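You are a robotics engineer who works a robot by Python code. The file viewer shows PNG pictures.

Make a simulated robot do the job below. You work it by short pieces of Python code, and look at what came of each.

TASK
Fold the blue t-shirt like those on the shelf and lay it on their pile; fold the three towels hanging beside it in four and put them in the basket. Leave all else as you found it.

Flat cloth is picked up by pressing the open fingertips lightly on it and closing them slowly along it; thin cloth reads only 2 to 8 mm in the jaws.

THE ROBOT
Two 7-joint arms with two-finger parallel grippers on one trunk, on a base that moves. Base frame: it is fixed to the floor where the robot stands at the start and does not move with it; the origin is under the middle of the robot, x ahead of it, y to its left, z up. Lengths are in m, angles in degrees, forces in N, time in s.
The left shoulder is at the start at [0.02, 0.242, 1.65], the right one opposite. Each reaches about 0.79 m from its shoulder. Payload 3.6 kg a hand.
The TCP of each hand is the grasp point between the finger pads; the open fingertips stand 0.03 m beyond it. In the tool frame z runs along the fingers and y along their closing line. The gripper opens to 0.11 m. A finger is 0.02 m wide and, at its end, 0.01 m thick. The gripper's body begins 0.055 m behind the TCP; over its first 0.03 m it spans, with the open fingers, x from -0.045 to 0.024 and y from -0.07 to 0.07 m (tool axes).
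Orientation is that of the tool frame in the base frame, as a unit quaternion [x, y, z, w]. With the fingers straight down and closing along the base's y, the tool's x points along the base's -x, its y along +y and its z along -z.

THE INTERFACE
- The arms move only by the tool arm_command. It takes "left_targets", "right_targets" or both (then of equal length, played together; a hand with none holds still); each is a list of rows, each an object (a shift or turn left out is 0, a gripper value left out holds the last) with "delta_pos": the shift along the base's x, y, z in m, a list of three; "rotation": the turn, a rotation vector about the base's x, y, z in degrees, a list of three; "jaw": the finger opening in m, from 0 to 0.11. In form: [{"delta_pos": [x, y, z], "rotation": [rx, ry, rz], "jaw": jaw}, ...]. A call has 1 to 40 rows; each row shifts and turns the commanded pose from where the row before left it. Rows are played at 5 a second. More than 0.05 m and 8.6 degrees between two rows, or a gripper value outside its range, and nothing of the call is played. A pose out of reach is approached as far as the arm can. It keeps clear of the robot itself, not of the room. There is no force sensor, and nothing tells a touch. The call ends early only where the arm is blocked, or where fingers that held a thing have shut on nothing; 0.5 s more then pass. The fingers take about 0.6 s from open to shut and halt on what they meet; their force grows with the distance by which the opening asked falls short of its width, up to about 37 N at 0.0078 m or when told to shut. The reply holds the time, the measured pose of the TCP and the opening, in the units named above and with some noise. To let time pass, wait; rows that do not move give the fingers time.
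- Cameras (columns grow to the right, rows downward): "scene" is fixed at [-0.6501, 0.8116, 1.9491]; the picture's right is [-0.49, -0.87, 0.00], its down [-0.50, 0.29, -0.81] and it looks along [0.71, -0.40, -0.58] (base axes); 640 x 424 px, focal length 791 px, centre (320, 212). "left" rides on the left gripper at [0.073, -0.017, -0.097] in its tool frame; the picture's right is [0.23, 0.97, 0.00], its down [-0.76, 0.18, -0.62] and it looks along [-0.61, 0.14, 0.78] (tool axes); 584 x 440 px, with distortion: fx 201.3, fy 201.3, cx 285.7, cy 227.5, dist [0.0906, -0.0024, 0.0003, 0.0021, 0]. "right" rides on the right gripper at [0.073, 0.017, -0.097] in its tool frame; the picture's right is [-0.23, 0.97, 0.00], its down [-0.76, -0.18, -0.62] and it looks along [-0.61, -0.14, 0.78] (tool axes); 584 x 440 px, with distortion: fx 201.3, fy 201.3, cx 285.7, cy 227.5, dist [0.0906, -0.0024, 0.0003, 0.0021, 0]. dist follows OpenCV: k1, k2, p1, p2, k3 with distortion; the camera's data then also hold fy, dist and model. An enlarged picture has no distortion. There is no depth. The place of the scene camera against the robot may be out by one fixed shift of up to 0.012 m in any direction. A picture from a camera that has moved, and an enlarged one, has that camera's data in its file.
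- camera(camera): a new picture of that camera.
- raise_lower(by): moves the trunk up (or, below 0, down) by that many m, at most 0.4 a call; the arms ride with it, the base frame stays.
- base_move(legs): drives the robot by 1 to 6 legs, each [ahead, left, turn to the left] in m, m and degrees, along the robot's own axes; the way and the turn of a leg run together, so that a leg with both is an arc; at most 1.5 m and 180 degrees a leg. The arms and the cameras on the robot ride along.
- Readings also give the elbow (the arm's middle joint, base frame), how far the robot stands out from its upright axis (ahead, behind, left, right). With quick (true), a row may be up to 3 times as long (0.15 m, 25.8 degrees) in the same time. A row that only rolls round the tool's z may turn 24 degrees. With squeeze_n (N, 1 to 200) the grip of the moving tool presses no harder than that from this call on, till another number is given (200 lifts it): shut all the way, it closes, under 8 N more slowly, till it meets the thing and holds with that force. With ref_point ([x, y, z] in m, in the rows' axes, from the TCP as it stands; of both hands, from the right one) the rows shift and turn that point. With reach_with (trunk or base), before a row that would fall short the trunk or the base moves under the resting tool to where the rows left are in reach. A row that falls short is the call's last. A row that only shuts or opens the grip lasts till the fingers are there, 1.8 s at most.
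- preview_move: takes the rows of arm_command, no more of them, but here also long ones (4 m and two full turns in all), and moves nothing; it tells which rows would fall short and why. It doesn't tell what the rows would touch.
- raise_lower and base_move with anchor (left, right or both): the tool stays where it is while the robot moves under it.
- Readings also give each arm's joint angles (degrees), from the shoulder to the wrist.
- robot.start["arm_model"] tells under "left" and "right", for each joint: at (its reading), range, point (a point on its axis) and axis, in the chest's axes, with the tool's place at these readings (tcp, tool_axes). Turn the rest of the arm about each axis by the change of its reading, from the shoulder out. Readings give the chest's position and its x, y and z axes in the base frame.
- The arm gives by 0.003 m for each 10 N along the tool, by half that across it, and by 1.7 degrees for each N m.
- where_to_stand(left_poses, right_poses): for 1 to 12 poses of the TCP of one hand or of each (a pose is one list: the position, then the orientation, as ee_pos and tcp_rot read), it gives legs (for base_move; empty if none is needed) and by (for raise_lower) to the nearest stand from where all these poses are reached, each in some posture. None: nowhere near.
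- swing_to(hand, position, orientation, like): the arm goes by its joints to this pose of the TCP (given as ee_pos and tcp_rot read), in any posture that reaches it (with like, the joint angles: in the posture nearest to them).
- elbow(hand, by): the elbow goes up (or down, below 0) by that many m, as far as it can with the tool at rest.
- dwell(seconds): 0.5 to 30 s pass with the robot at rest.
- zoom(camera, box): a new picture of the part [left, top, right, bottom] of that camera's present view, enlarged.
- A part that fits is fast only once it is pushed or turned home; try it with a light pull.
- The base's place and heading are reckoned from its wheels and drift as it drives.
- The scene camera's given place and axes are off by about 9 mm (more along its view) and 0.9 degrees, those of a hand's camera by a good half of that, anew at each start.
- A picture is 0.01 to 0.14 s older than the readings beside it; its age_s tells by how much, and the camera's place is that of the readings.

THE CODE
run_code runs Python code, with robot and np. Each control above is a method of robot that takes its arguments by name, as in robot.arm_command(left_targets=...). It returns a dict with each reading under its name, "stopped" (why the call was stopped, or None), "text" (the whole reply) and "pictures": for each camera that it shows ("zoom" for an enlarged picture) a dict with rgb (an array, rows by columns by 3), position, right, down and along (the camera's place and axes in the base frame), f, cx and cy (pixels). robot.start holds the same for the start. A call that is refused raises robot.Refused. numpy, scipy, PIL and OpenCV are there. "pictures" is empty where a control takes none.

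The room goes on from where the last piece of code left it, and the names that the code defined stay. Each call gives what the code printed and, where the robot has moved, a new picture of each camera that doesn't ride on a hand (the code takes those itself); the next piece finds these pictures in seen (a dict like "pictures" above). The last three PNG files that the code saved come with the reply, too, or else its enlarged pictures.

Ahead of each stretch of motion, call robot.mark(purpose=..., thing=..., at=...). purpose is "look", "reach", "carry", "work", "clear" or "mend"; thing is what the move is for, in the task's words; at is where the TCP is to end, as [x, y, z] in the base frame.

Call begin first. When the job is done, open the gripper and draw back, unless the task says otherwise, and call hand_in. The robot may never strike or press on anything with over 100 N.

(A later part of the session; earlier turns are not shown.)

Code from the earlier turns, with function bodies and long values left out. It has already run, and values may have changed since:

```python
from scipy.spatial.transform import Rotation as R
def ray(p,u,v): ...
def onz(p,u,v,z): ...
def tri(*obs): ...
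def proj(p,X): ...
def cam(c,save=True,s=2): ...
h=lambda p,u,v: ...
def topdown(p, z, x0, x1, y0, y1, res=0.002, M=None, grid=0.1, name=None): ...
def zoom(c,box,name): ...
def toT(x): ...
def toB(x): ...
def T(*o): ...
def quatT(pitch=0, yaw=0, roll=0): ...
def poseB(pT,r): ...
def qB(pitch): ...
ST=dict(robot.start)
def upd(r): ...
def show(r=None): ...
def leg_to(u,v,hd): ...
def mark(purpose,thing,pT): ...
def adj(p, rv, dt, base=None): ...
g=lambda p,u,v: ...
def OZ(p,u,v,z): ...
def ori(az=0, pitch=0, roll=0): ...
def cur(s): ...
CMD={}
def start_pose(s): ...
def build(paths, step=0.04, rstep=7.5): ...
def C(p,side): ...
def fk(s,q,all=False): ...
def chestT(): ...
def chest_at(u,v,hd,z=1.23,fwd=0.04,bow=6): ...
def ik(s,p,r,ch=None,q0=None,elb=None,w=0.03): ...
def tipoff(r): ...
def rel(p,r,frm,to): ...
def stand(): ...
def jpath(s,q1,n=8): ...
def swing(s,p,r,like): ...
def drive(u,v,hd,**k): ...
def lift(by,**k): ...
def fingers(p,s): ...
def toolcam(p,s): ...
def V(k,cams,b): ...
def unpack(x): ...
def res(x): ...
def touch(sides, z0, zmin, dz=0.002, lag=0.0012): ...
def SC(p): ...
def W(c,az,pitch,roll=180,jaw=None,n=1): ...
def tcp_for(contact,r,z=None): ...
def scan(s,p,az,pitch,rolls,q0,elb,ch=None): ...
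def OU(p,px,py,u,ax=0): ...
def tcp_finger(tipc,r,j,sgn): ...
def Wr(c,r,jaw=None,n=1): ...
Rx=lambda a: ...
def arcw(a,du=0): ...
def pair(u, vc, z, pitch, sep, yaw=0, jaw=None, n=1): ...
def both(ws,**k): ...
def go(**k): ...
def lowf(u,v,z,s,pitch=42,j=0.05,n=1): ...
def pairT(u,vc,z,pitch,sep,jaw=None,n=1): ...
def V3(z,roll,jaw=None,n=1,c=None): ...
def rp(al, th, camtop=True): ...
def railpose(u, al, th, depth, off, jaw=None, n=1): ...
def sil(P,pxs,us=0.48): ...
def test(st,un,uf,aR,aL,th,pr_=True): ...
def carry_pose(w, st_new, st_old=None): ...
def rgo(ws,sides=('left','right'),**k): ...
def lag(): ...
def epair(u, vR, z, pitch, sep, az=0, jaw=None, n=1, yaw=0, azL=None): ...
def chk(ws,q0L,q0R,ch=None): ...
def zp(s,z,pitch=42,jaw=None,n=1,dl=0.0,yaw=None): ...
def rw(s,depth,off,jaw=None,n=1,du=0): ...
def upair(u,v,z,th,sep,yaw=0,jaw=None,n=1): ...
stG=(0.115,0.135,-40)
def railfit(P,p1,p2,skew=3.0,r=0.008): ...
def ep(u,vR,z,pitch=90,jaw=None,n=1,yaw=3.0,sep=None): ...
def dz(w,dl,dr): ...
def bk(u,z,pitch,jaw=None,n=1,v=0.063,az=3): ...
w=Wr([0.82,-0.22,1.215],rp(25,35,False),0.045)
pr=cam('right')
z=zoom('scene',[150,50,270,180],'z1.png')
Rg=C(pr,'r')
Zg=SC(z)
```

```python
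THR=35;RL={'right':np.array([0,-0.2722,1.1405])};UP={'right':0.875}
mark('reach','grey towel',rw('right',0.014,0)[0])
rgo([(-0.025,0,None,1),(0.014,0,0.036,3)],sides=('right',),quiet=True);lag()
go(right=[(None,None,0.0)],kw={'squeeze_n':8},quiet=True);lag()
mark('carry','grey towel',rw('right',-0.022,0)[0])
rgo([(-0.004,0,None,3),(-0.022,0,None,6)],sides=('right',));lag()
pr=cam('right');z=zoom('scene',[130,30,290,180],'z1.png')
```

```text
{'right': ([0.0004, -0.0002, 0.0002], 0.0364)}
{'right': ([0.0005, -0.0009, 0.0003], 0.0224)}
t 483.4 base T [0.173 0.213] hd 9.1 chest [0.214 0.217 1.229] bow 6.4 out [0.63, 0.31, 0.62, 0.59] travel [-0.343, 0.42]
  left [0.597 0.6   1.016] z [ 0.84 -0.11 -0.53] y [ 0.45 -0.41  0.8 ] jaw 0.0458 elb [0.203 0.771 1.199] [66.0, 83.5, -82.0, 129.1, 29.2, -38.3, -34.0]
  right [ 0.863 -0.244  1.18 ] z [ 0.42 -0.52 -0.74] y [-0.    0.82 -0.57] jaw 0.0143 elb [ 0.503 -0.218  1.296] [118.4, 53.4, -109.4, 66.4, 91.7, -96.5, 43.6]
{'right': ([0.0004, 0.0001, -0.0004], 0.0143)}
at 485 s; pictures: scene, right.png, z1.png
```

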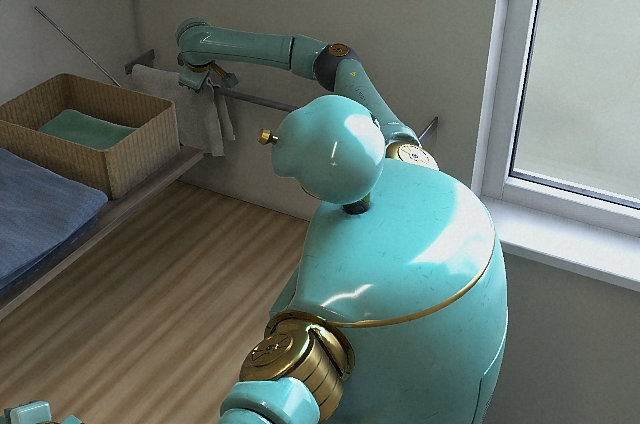

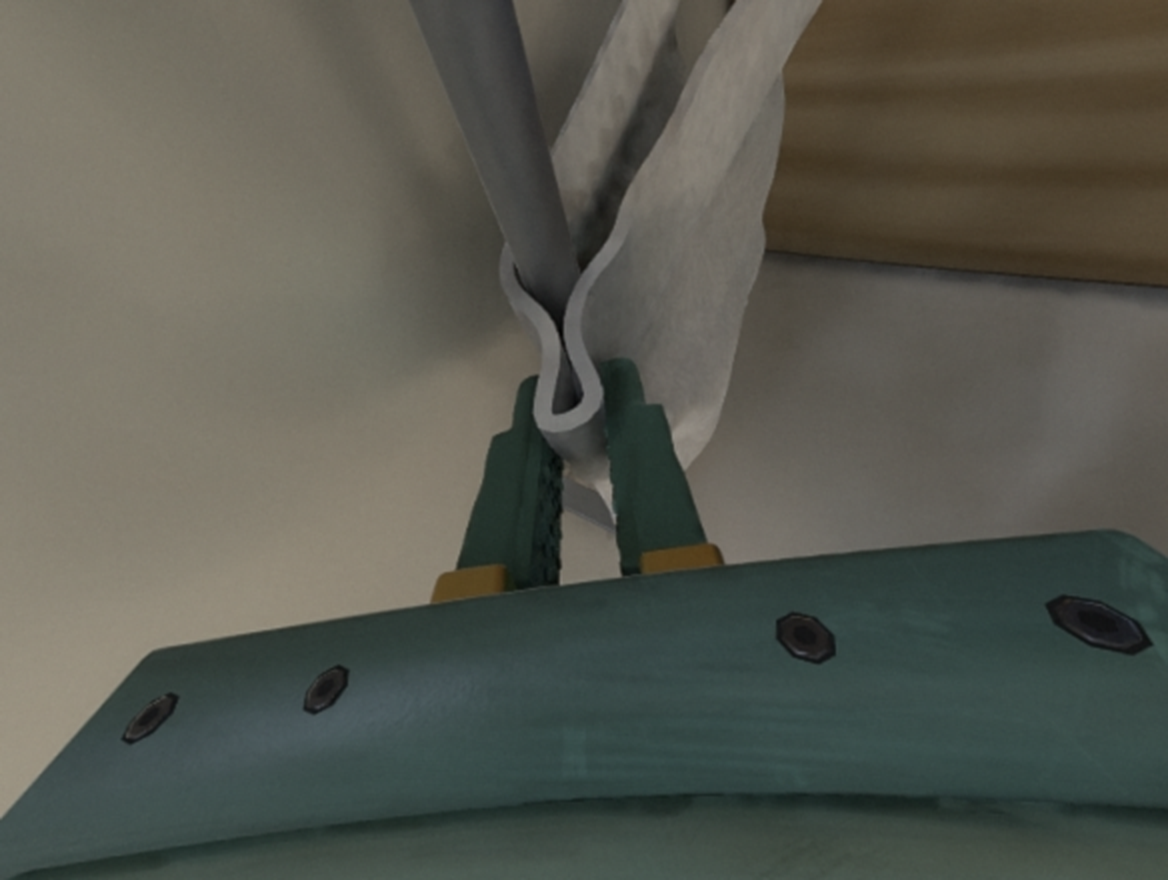

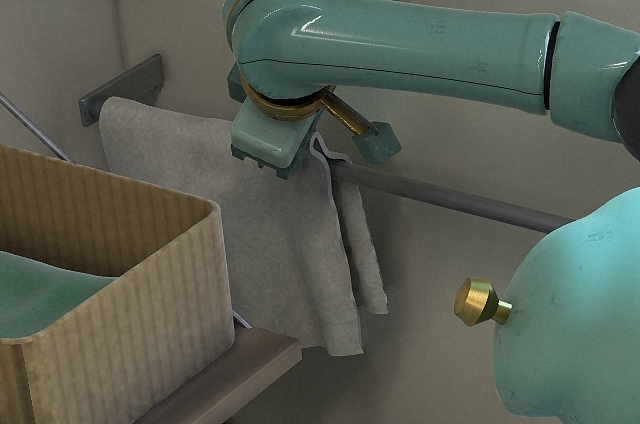

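```python
def slide(u,th=35,depth=-0.021):
    global THR
    THR=th;RL['right']=np.array([0,-0.2722+(u-0.875)*0.052,1.141]);UP['right']=u
    return rw('right',depth,0)
mark('carry','grey towel',slide(0.635)[0])
keep=CMD['right'];o=robot.elbow(hand='right',by=0.09);show(o);CMD['right']=keep
go(right=[slide(0.75)],step=0.025,kw={'squeeze_n':200})
z=zoom('scene',[120,30,320,200],'z1.png')
```

```text
t 486.3 base T [0.173 0.213] hd 9.1 chest [0.214 0.217 1.23 ] bow 6.4 out [0.63, 0.31, 0.62, 0.59] travel [-0.343, 0.42]
  left [0.597 0.6   1.016] z [ 0.84 -0.11 -0.53] y [ 0.45 -0.41  0.8 ] jaw 0.0458 elb [0.203 0.771 1.199] [65.9, 83.5, -82.0, 129.1, 29.0, -38.3, -33.8]
  right [ 0.863 -0.244  1.18 ] z [ 0.42 -0.52 -0.74] y [-0.    0.82 -0.57] jaw 0.0143 elb [ 0.498 -0.193  1.356] [135.3, 44.9, -145.1, 66.4, 105.1, -78.0, 41.2]
t 488.5 base T [0.173 0.213] hd 9.1 chest [0.215 0.217 1.23 ] bow 6.4 out [0.52, 0.31, 0.62, 0.6] travel [-0.343, 0.42]
  left [0.597 0.6   1.016] z [ 0.84 -0.11 -0.53] y [ 0.45 -0.41  0.8 ] jaw 0.0458 elb [0.203 0.771 1.199] [66.0, 83.5, -82.0, 129.1, 29.1, -38.3, -33.9]
  right [ 0.738 -0.251  1.18 ] z [ 0.42 -0.52 -0.74] y [ 0.    0.82 -0.58] jaw 0.0088 elb [ 0.406 -0.293  1.294] [142.3, 73.8, -127.6, 103.5, 96.5, -110.2, 61.1]
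at 489 s; pictures: scene, z1.png
```

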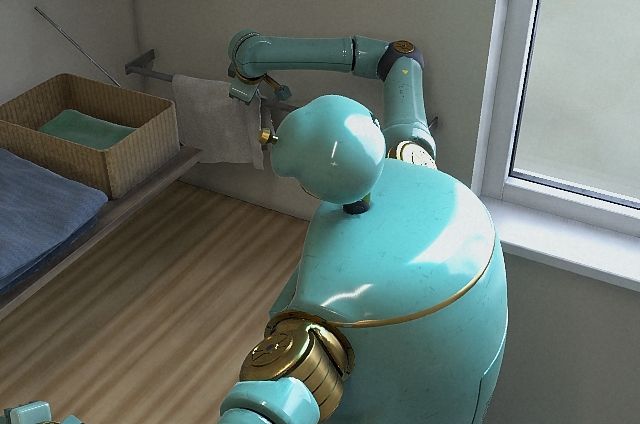

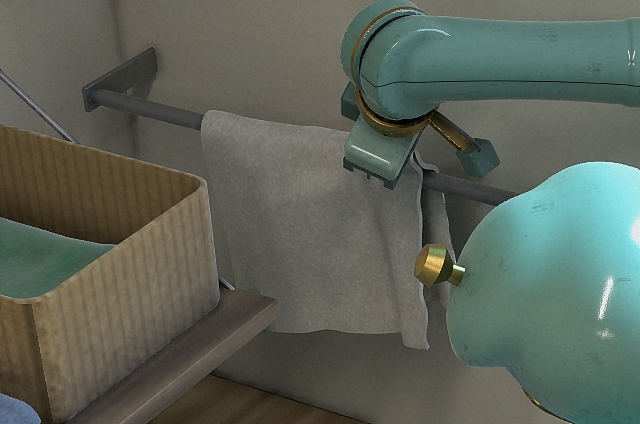

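```python
wl1=Wr([0.68,0.0,1.27],rp(33,52,True),0.045);a=carry_pose(wl1,stG)
mark('reach','grey towel',wl1[0])
keep=CMD['right'];go(left=[a],step=0.045,quiet=True)
p0=cur('right')
mark('carry','grey towel',slide(0.635)[0])
drive(0.135,0.21,-18,anchor='right');print(ST['stopped'],(cur('right')[0]-p0[0]).round(4),(cur('right')[1]*p0[1].inv()).as_rotvec(degrees=True).round(2))
pr=cam('right')
```

```text
t 495.9 base T [0.134 0.208] hd -17.6 chest [0.176 0.195 1.229] bow 6.5 out [0.74, 0.31, 0.59, 0.39] travel [-0.342, 0.421]
  left [0.687 0.311 1.285] z [ 0.76 -0.4  -0.52] y [ 0.24 -0.57  0.79] jaw 0.0458 elb [0.486 0.642 1.258] [104.0, 67.5, -64.1, 127.5, 94.1, -90.9, -35.2]
  right [ 0.74  -0.248  1.18 ] z [ 0.42 -0.52 -0.74] y [-0.01  0.82 -0.57] jaw 0.0088 elb [ 0.374 -0.201  1.318] [116.0, 18.9, -111.6, 55.9, 99.1, -87.0, 39.1]
None [0.0023 0.0026 0.0004] [0.05 0.33 0.42]
at 496 s; pictures: scene, right.png
```

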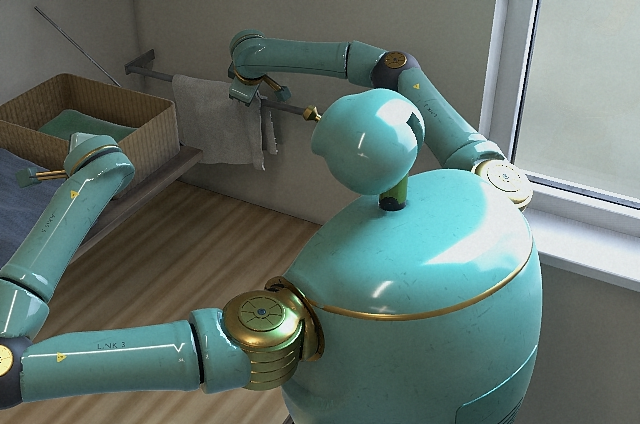

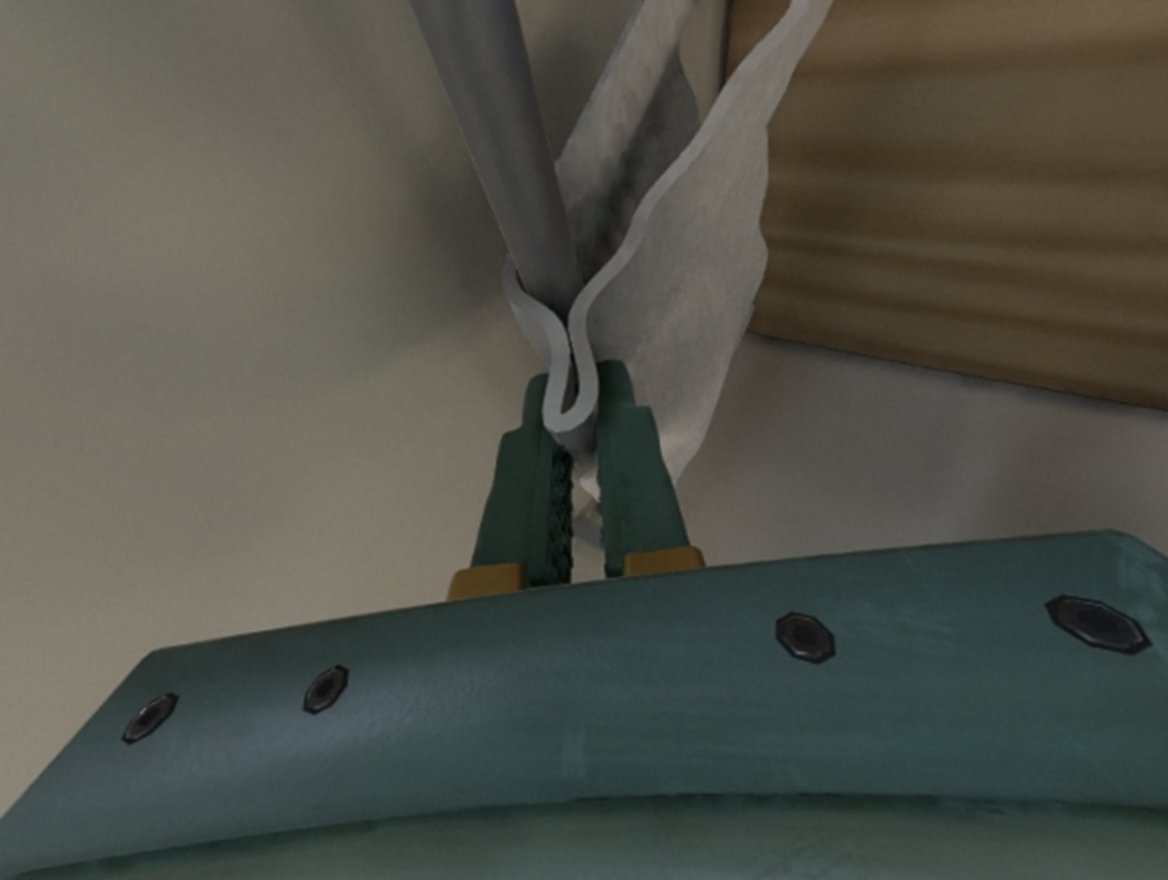

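```python
p,r=cur('right')
go(right=[(p+np.array([-0.12,-0.12*0.058,0]),r,None)],step=0.025)
p0=cur('right')
drive(0.118,0.137,-39.5,anchor='right');print(ST['stopped'],(cur('right')[0]-p0[0]).round(4),(cur('right')[1]*p0[1].inv()).as_rotvec(degrees=True).round(2))
pr=cam('right');pl=cam('left');z=zoom('scene',[180,60,360,210],'z1.png')
```

```text
t 498.4 base T [0.134 0.207] hd -17.6 chest [0.176 0.195 1.229] bow 6.5 out [0.63, 0.31, 0.59, 0.5] travel [-0.342, 0.421]
  left [0.687 0.311 1.285] z [ 0.76 -0.4  -0.52] y [ 0.24 -0.57  0.79] jaw 0.0458 elb [0.486 0.642 1.258] [103.9, 67.5, -64.1, 127.5, 94.1, -90.8, -35.2]
  right [ 0.62  -0.255  1.18 ] z [ 0.42 -0.52 -0.74] y [-0.01  0.82 -0.57] jaw 0.0088 elb [ 0.28  -0.283  1.348] [127.8, 40.2, -117.1, 96.3, 98.9, -94.5, 58.4]
t 502.3 base T [0.121 0.136] hd -39.3 chest [0.152 0.112 1.229] bow 6.4 out [0.67, 0.32, 0.59, 0.3] travel [-0.343, 0.42]
  left [0.67  0.03  1.285] z [ 0.55 -0.65 -0.52] y [ 0.01 -0.62  0.79] jaw 0.0458 elb [0.605 0.411 1.259] [103.8, 67.5, -64.2, 127.5, 93.9, -90.7, -35.2]
  right [ 0.62  -0.253  1.181] z [ 0.43 -0.52 -0.74] y [-0.01  0.82 -0.58] jaw 0.0088 elb [ 0.264 -0.244  1.332] [117.5, -2.0, -105.4, 64.4, 101.1, -90.2, 48.1]
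None [0.0002 0.0017 0.0013] [-0.06 -0.12  0.06]
at 504 s; pictures: scene, right.png, left.png, z1.png
```

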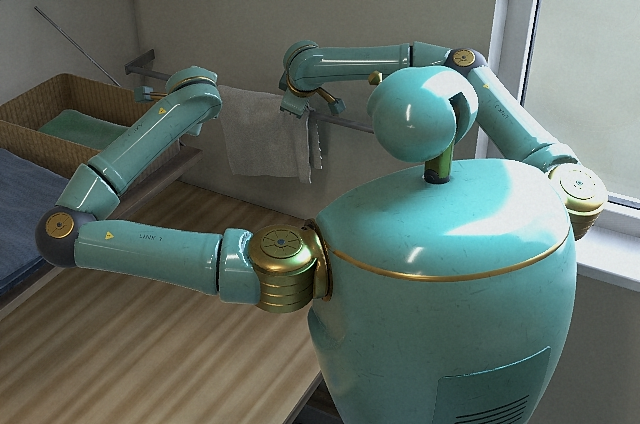

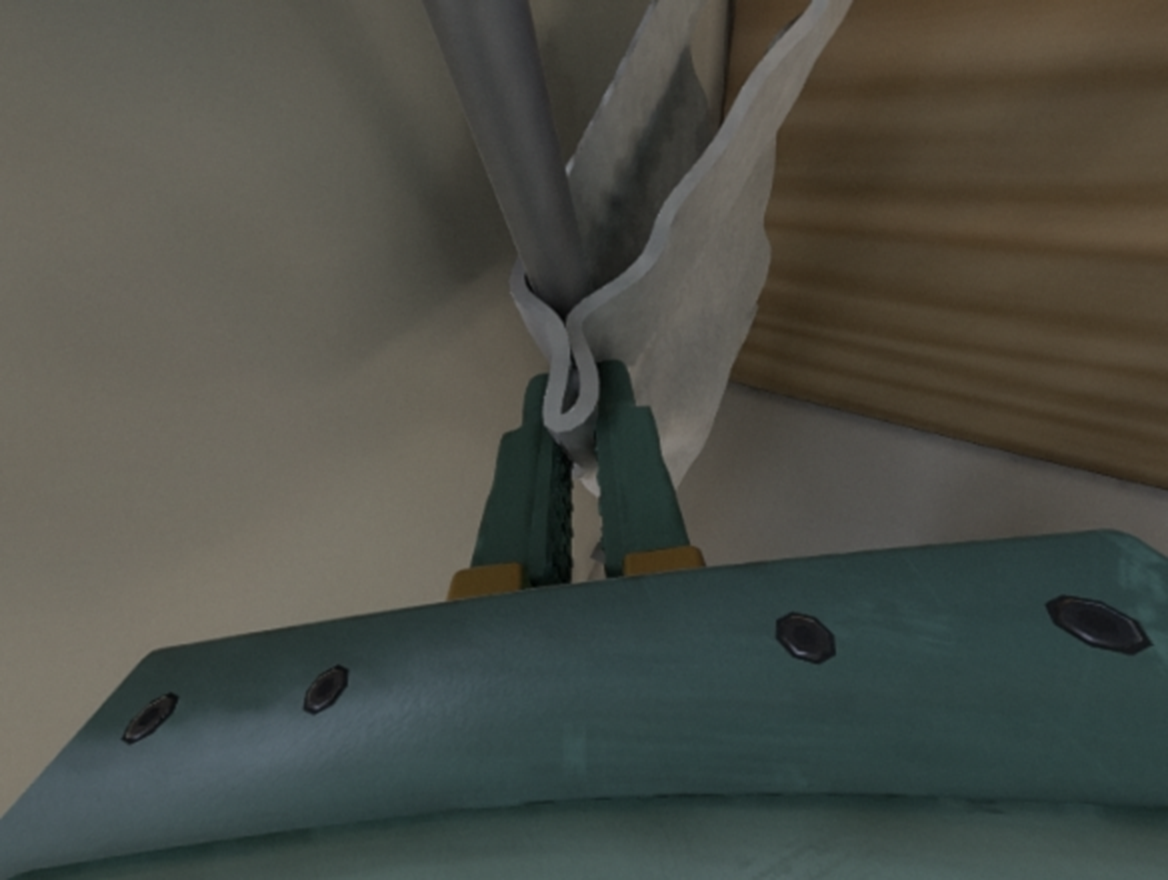

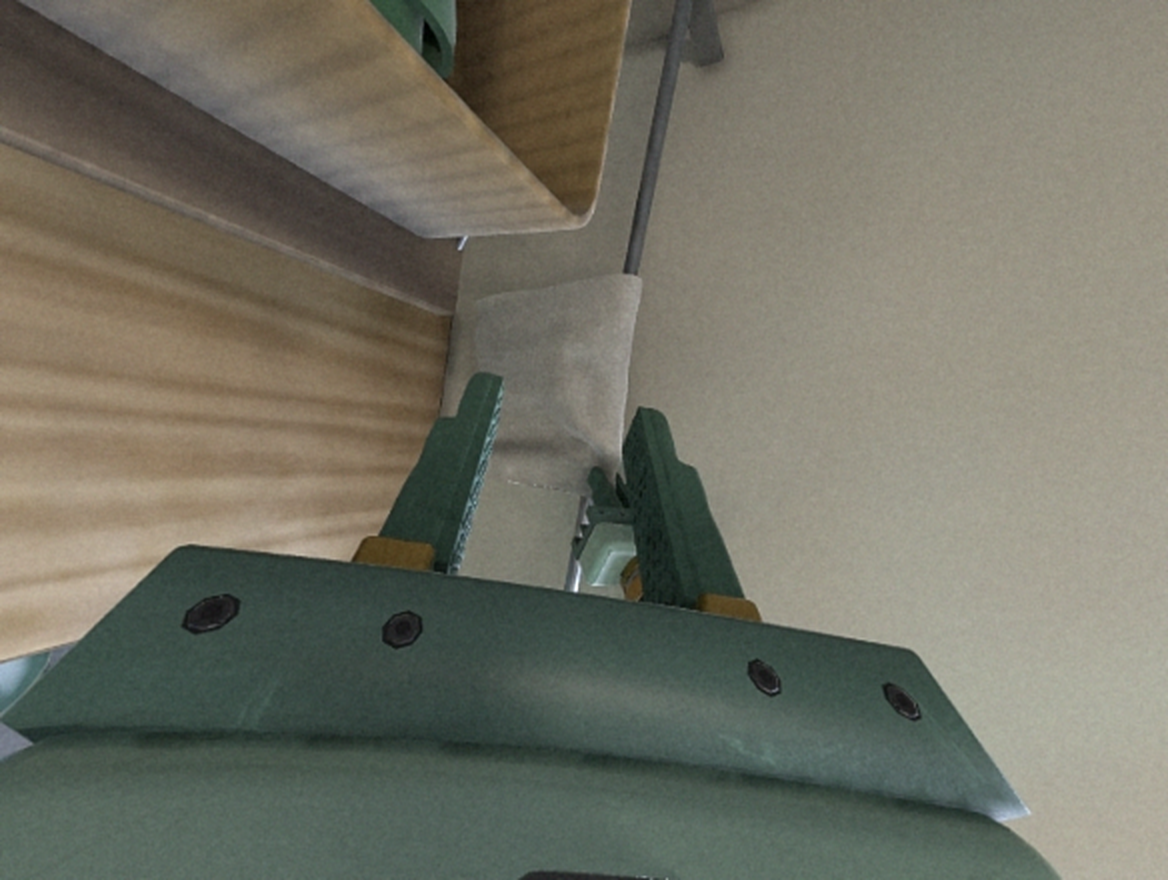

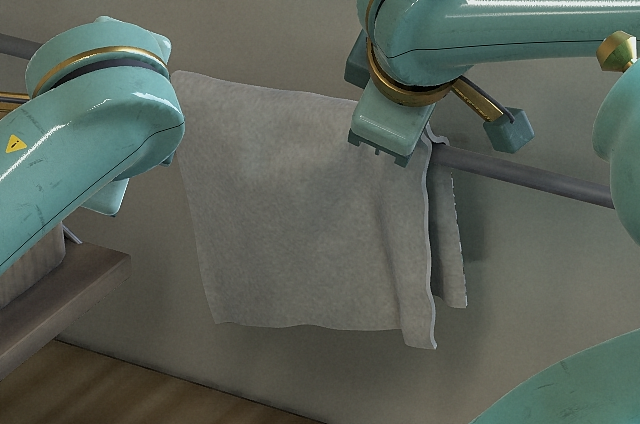

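```python
Lc=C(pl,'l');Rc=C(pr,'r');Zc=SC(z)
print('rail L',[OZ(*h(Lc,*px),1.141) for px in [(632,268),(655,150),(683,10)]],'rail R',railfit(Rc,(424,2),(529,2)),railfit(Rc,(515,245),(581,243)))
print('far top',OZ(*h(Lc,641,277),1.155),'scene far hem',OU(Zc,216,323,-0.278,ax=1),'mid',OU(Zc,320,327,-0.278,ax=1),'near',OU(Zc,436,348,-0.27,ax=1),OU(Zc,467,307,-0.305,ax=1),'basket corner',OZ(*h(Lc,585,222),1.235))
THR=48;RL['left']=np.array([0,-0.265,1.14]);UP['left']=0.818
mark('reach','grey towel',rw('left',-0.025,0)[0])
go(left=[Wr([0.76,-0.165,1.225],rp(33,50,True),0.045),rw('left',-0.028,0,0.045)])
pl=cam('left')
```

```text
rail L [array([ 0.857, -0.263,  1.141]), array([ 0.964, -0.256,  1.141]), array([ 1.073, -0.249,  1.141])] rail R (array([ 0.5548, -0.284 ,  1.1427]), array([ 0.5551, -0.2847,  1.142 ])) (array([ 0.5946, -0.2812,  1.1439]), array([ 0.5964, -0.2829,  1.142 ]))
far top [ 0.846 -0.26   1.155] scene far hem [ 0.8047 -0.278   0.9342] mid [ 0.7008 -0.278   0.962 ] near [ 0.5876 -0.27    0.9813] [ 0.5785 -0.305   1.0031] basket corner [ 0.773 -0.027  1.235]
t 506.0 base T [0.121 0.136] hd -39.3 chest [0.152 0.112 1.229] bow 6.4 out [0.8, 0.32, 0.4, 0.3] travel [-0.343, 0.42]
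  left [ 0.802 -0.226  1.175] z [ 0.54 -0.62 -0.56] y [ 0.   -0.67  0.74] jaw 0.0458 elb [0.607 0.16  1.219] [93.0, 20.7, -70.8, 60.3, 67.1, -64.7, -64.4]
  right [ 0.621 -0.253  1.181] z [ 0.43 -0.52 -0.74] y [-0.01  0.82 -0.57] jaw 0.0088 elb [ 0.264 -0.244  1.332] [117.5, -1.9, -105.4, 64.4, 101.1, -90.2, 48.1]
at 506 s; pictures: scene, left.png
```

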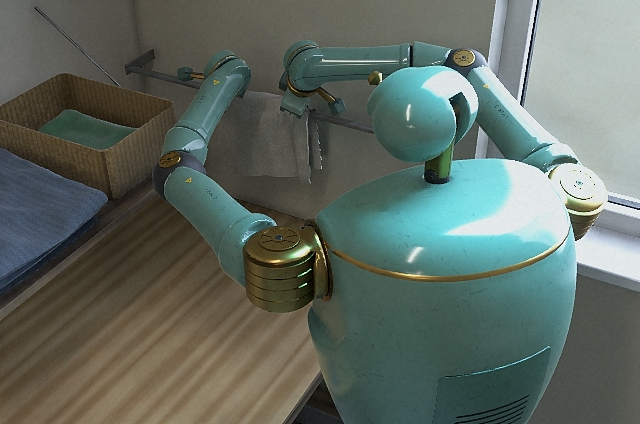

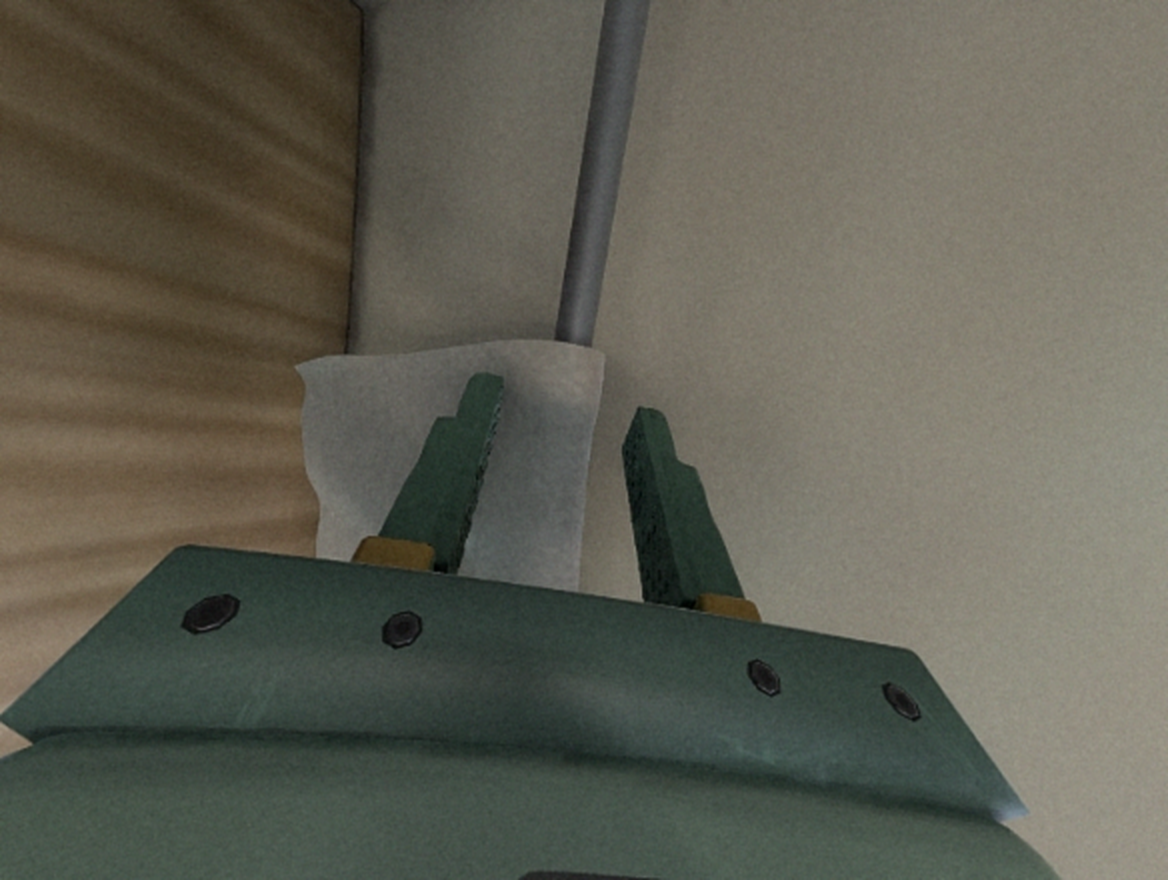

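```python
Ld=C(pl,'l')
print(railfit(Ld,(604,2),(649,2)),railfit(Ld,(556,335),(593,341)))
print('far hem',T(h(Ld,294,366),h(Lc,475,303)),T(h(Ld,294,366),(Zc,216,323)),[OU(*h(Ld,294,366),v,ax=1) for v in (-0.24,-0.255,-0.27)])
print('far top',OZ(*h(Ld,604,354),1.154),T(h(Ld,604,354),h(Lc,641,277)))
print('scene ray',[OU(Zc,216,323,v,ax=1) for v in (-0.255,-0.27,-0.285)])
```

```text
(array([ 0.9662, -0.2622,  1.135 ]), array([ 0.9565, -0.2535,  1.142 ])) (array([ 0.8504, -0.2692,  1.1367]), array([ 0.8487, -0.2622,  1.142 ]))
far hem (array([ 0.811, -0.248,  0.937]), [0.002, 0.002]) (array([ 0.804, -0.256,  0.941]), [0.0131, 0.0131]) [array([ 0.8132, -0.24  ,  0.9553]), array([ 0.8129, -0.255 ,  0.9168]), array([ 0.8126, -0.27  ,  0.8784])]
far top [ 0.844 -0.268  1.154] (array([ 0.844, -0.257,  1.158]), [0.0022, 0.0022])
scene ray [array([ 0.7882, -0.255 ,  0.9522]), array([ 0.799 , -0.27  ,  0.9405]), array([ 0.8098, -0.285 ,  0.9288])]
at 506 s; pictures: none, as the robot has not moved
```

```python
THR=52;RL['left']=np.array([0,-0.2675,1.139]);UP['left']=0.826
mark('work','grey towel',rw('left',0.012,0)[0])
rgo([(0.0,0.002,None,1),(0.023,0.003,0.036,3),(0.023,0.0065,0.034,2)],sides=('left',),quiet=True);lag()
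rgo([(0.012,0.006,None,4)],sides=('left',),quiet=True);lag()
rgo([(0.012,-0.001,0.022,3),(0.012,-0.001,0.0,1)],sides=('left',),quiet=True,kw={'squeeze_n':8});lag()
mark('carry','grey towel',rw('left',-0.025,0)[0])
rgo([(-0.004,-0.001,None,3),(-0.022,-0.001,None,6)],sides=('left',),quiet=True);lag()
pl=cam('left');show()
tips={s:cur(s)[0]+0.03*cur(s)[1].as_matrix()[:,2] for s in('left','right')};print(tips,np.linalg.norm(tips['left']-tips['right']))
```

```text
{'left': ([-0.0002, -0.0001, -0.0017], 0.0333)}
{'left': ([0.0001, -0.0005, -0.0013], 0.0333)}
{'left': ([0.0001, -0.0006, 0.0004], 0.0218)}
{'left': ([-0.0006, -0.0005, 0.0004], 0.0109)}
t 514.8 base T [0.121 0.136] hd -39.3 chest [0.152 0.112 1.23 ] bow 6.4 out [0.8, 0.32, 0.4, 0.3] travel [-0.343, 0.42]
  left [ 0.809 -0.23   1.168] z [ 0.55 -0.66 -0.51] y [-0.   -0.62  0.79] jaw 0.0109 elb [0.608 0.163 1.212] [91.6, 21.3, -71.6, 59.7, 63.9, -57.6, -64.3]
  right [ 0.621 -0.254  1.18 ] z [ 0.42 -0.52 -0.74] y [-0.01  0.82 -0.57] jaw 0.0088 elb [ 0.264 -0.244  1.333] [117.4, -2.0, -105.5, 64.3, 101.0, -90.1, 48.1]
{'left': array([ 0.82543572, -0.25006944,  1.15219252]), 'right': array([ 0.63331189, -0.26913677,  1.15822244])} 0.19316181931319007
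at 515 s; pictures: scene, left.png
```

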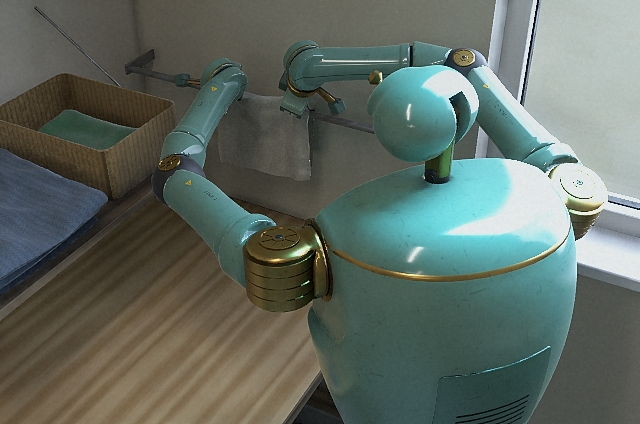

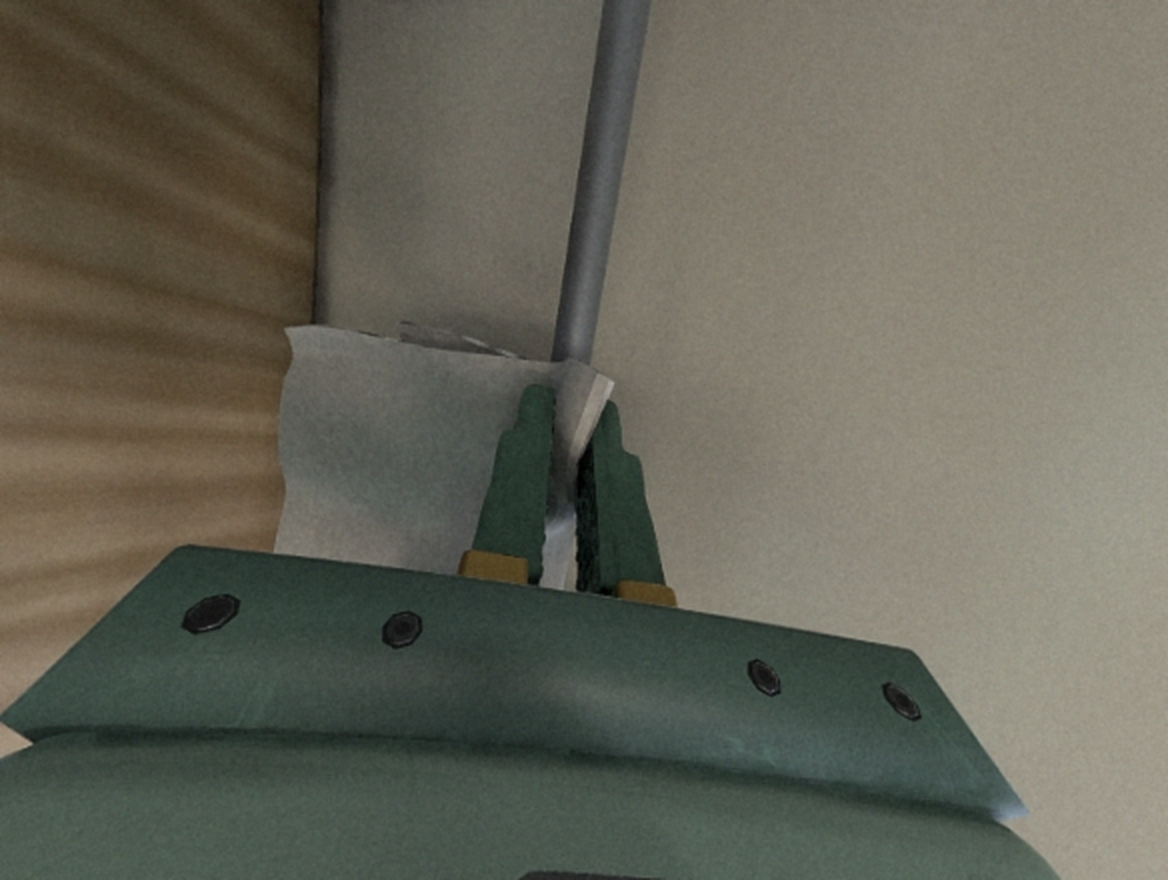

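```python
import inspect
show()
print(stand())
Pl=cam('left',True); Pr=cam('right',True); Ps=cam('scene',True)
```

```text
t 514.8 base T [0.121 0.136] hd -39.3 chest [0.152 0.112 1.23 ] bow 6.4 out [0.8, 0.32, 0.4, 0.3] travel [-0.343, 0.42]
  left [ 0.809 -0.23   1.168] z [ 0.55 -0.66 -0.51] y [-0.   -0.62  0.79] jaw 0.0109 elb [0.608 0.163 1.212] [91.6, 21.3, -71.6, 59.7, 63.9, -57.6, -64.3]
  right [ 0.621 -0.254  1.18 ] z [ 0.42 -0.52 -0.74] y [-0.01  0.82 -0.57] jaw 0.0088 elb [ 0.264 -0.244  1.333] [117.4, -2.0, -105.5, 64.3, 101.0, -90.1, 48.1]
(np.float64(0.12059294123972183), np.float64(0.13616766328006438), -39.3)
at 516 s; pictures: left.png, right.png, scene.png
```

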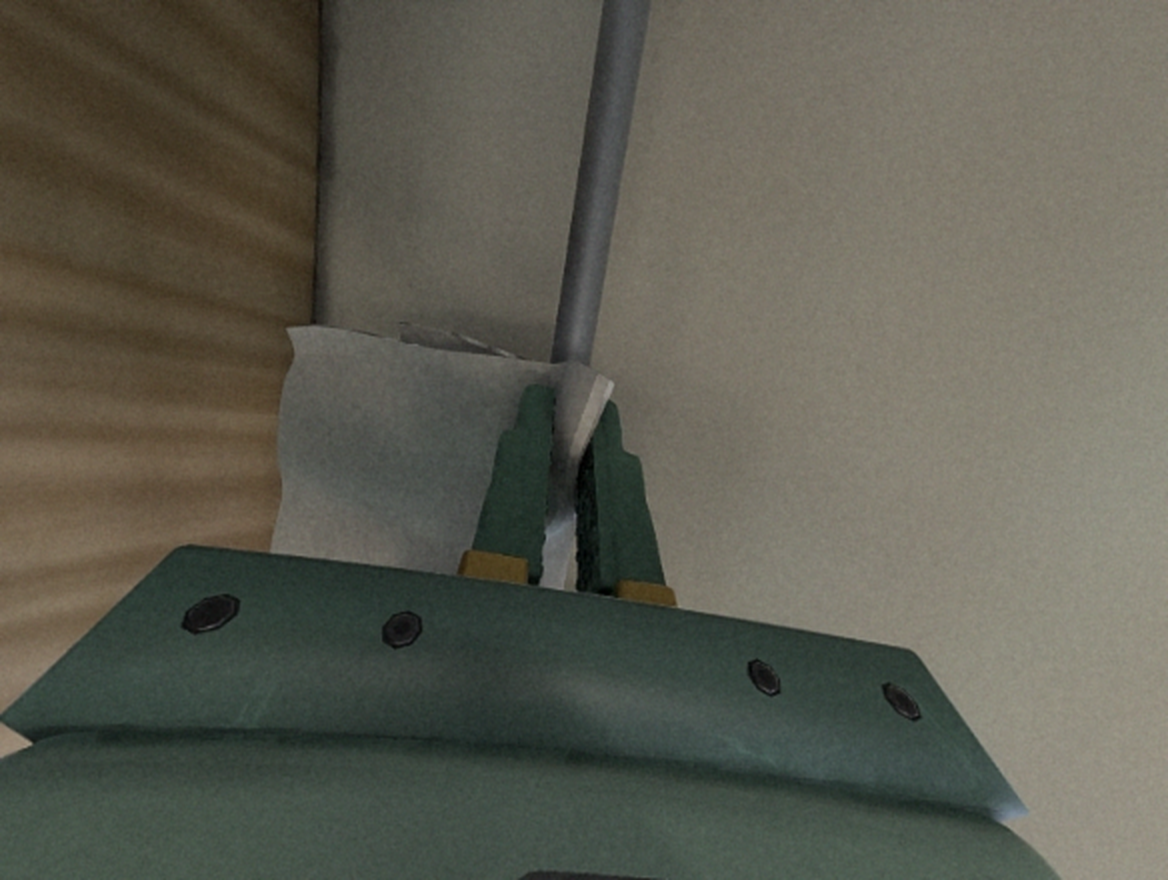

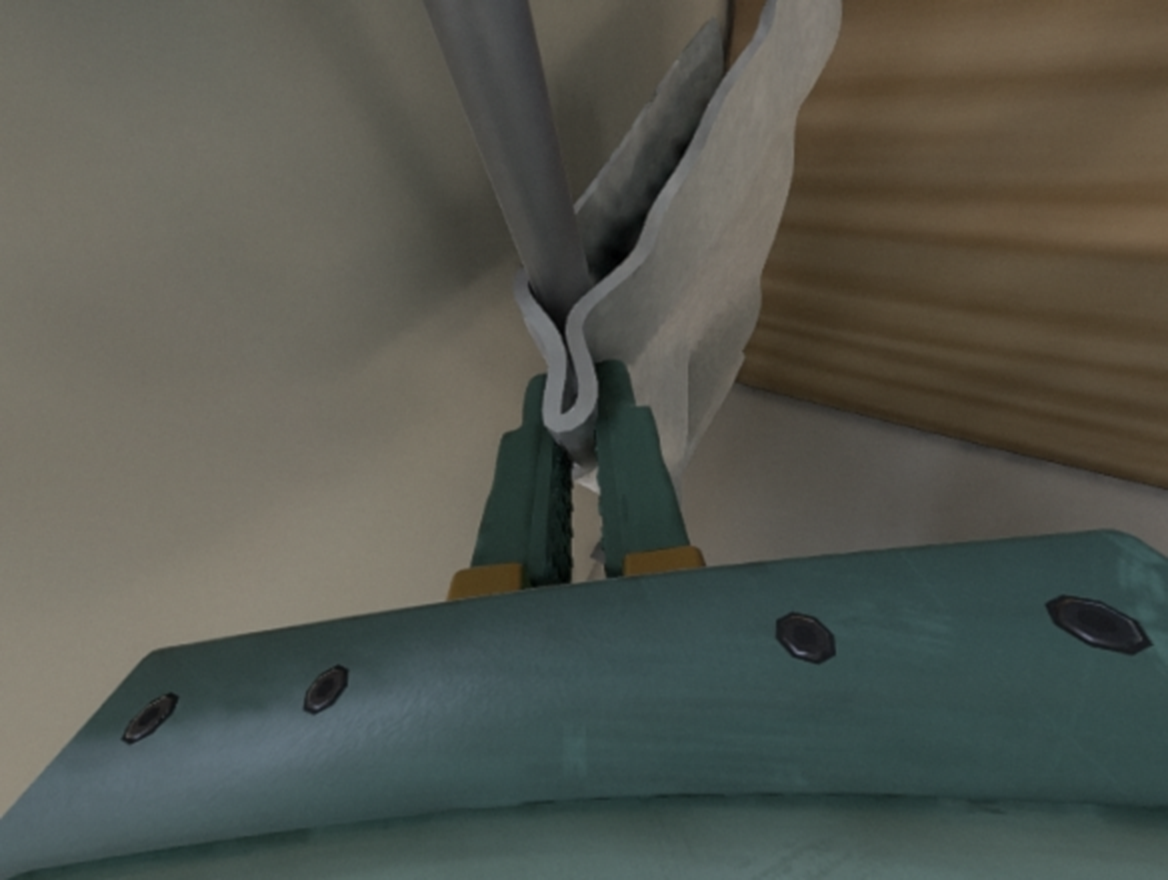

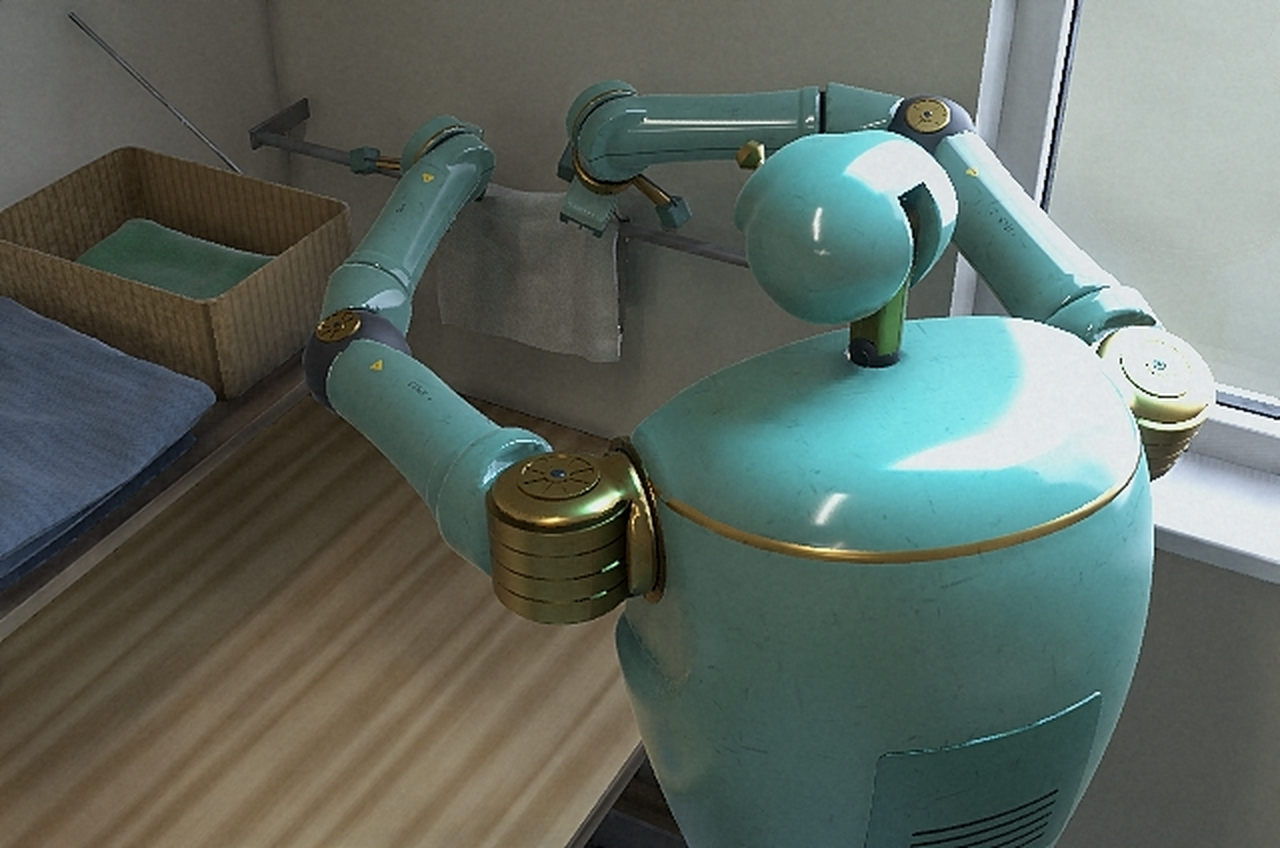

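```python
r=both([upair(0.57,-0.195,1.215,50,0.193,4),upair(0.49,-0.11,1.25,42,0.193,4)],preview=True)
```

```text
7 rows; every row is in reach
at 516 s; pictures: scene
```

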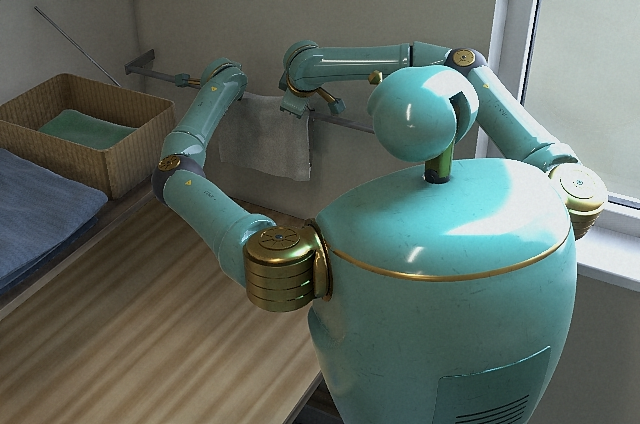

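```python
mark('carry','grey towel',[0.49,-0.11,1.25])
r=both([upair(0.57,-0.195,1.215,50,0.193,4),upair(0.49,-0.11,1.25,42,0.193,4)],kw={'squeeze_n':200})
Pl=cam('left',True); Pr=cam('right',True); Ps=cam('scene',True)
```

```text
t 518.6 base T [0.121 0.136] hd -39.3 chest [0.151 0.112 1.229] bow 6.5 out [0.59, 0.32, 0.5, 0.3] travel [-0.343, 0.42]
  left [ 0.665 -0.08   1.268] z [ 0.58 -0.52 -0.62] y [ 0.05 -0.74  0.67] jaw 0.006 elb [0.629 0.278 1.282] [107.3, 42.4, -72.7, 110.8, 93.3, -106.1, -25.1]
  right [ 0.476 -0.092  1.27 ] z [ 0.46 -0.58 -0.67] y [-0.06  0.74 -0.67] jaw 0.006 elb [ 0.195 -0.19   1.46 ] [146.1, -1.3, -100.6, 101.6, 125.8, -105.9, 78.6]
at 521 s; pictures: scene, left.png, right.png, scene.png
```

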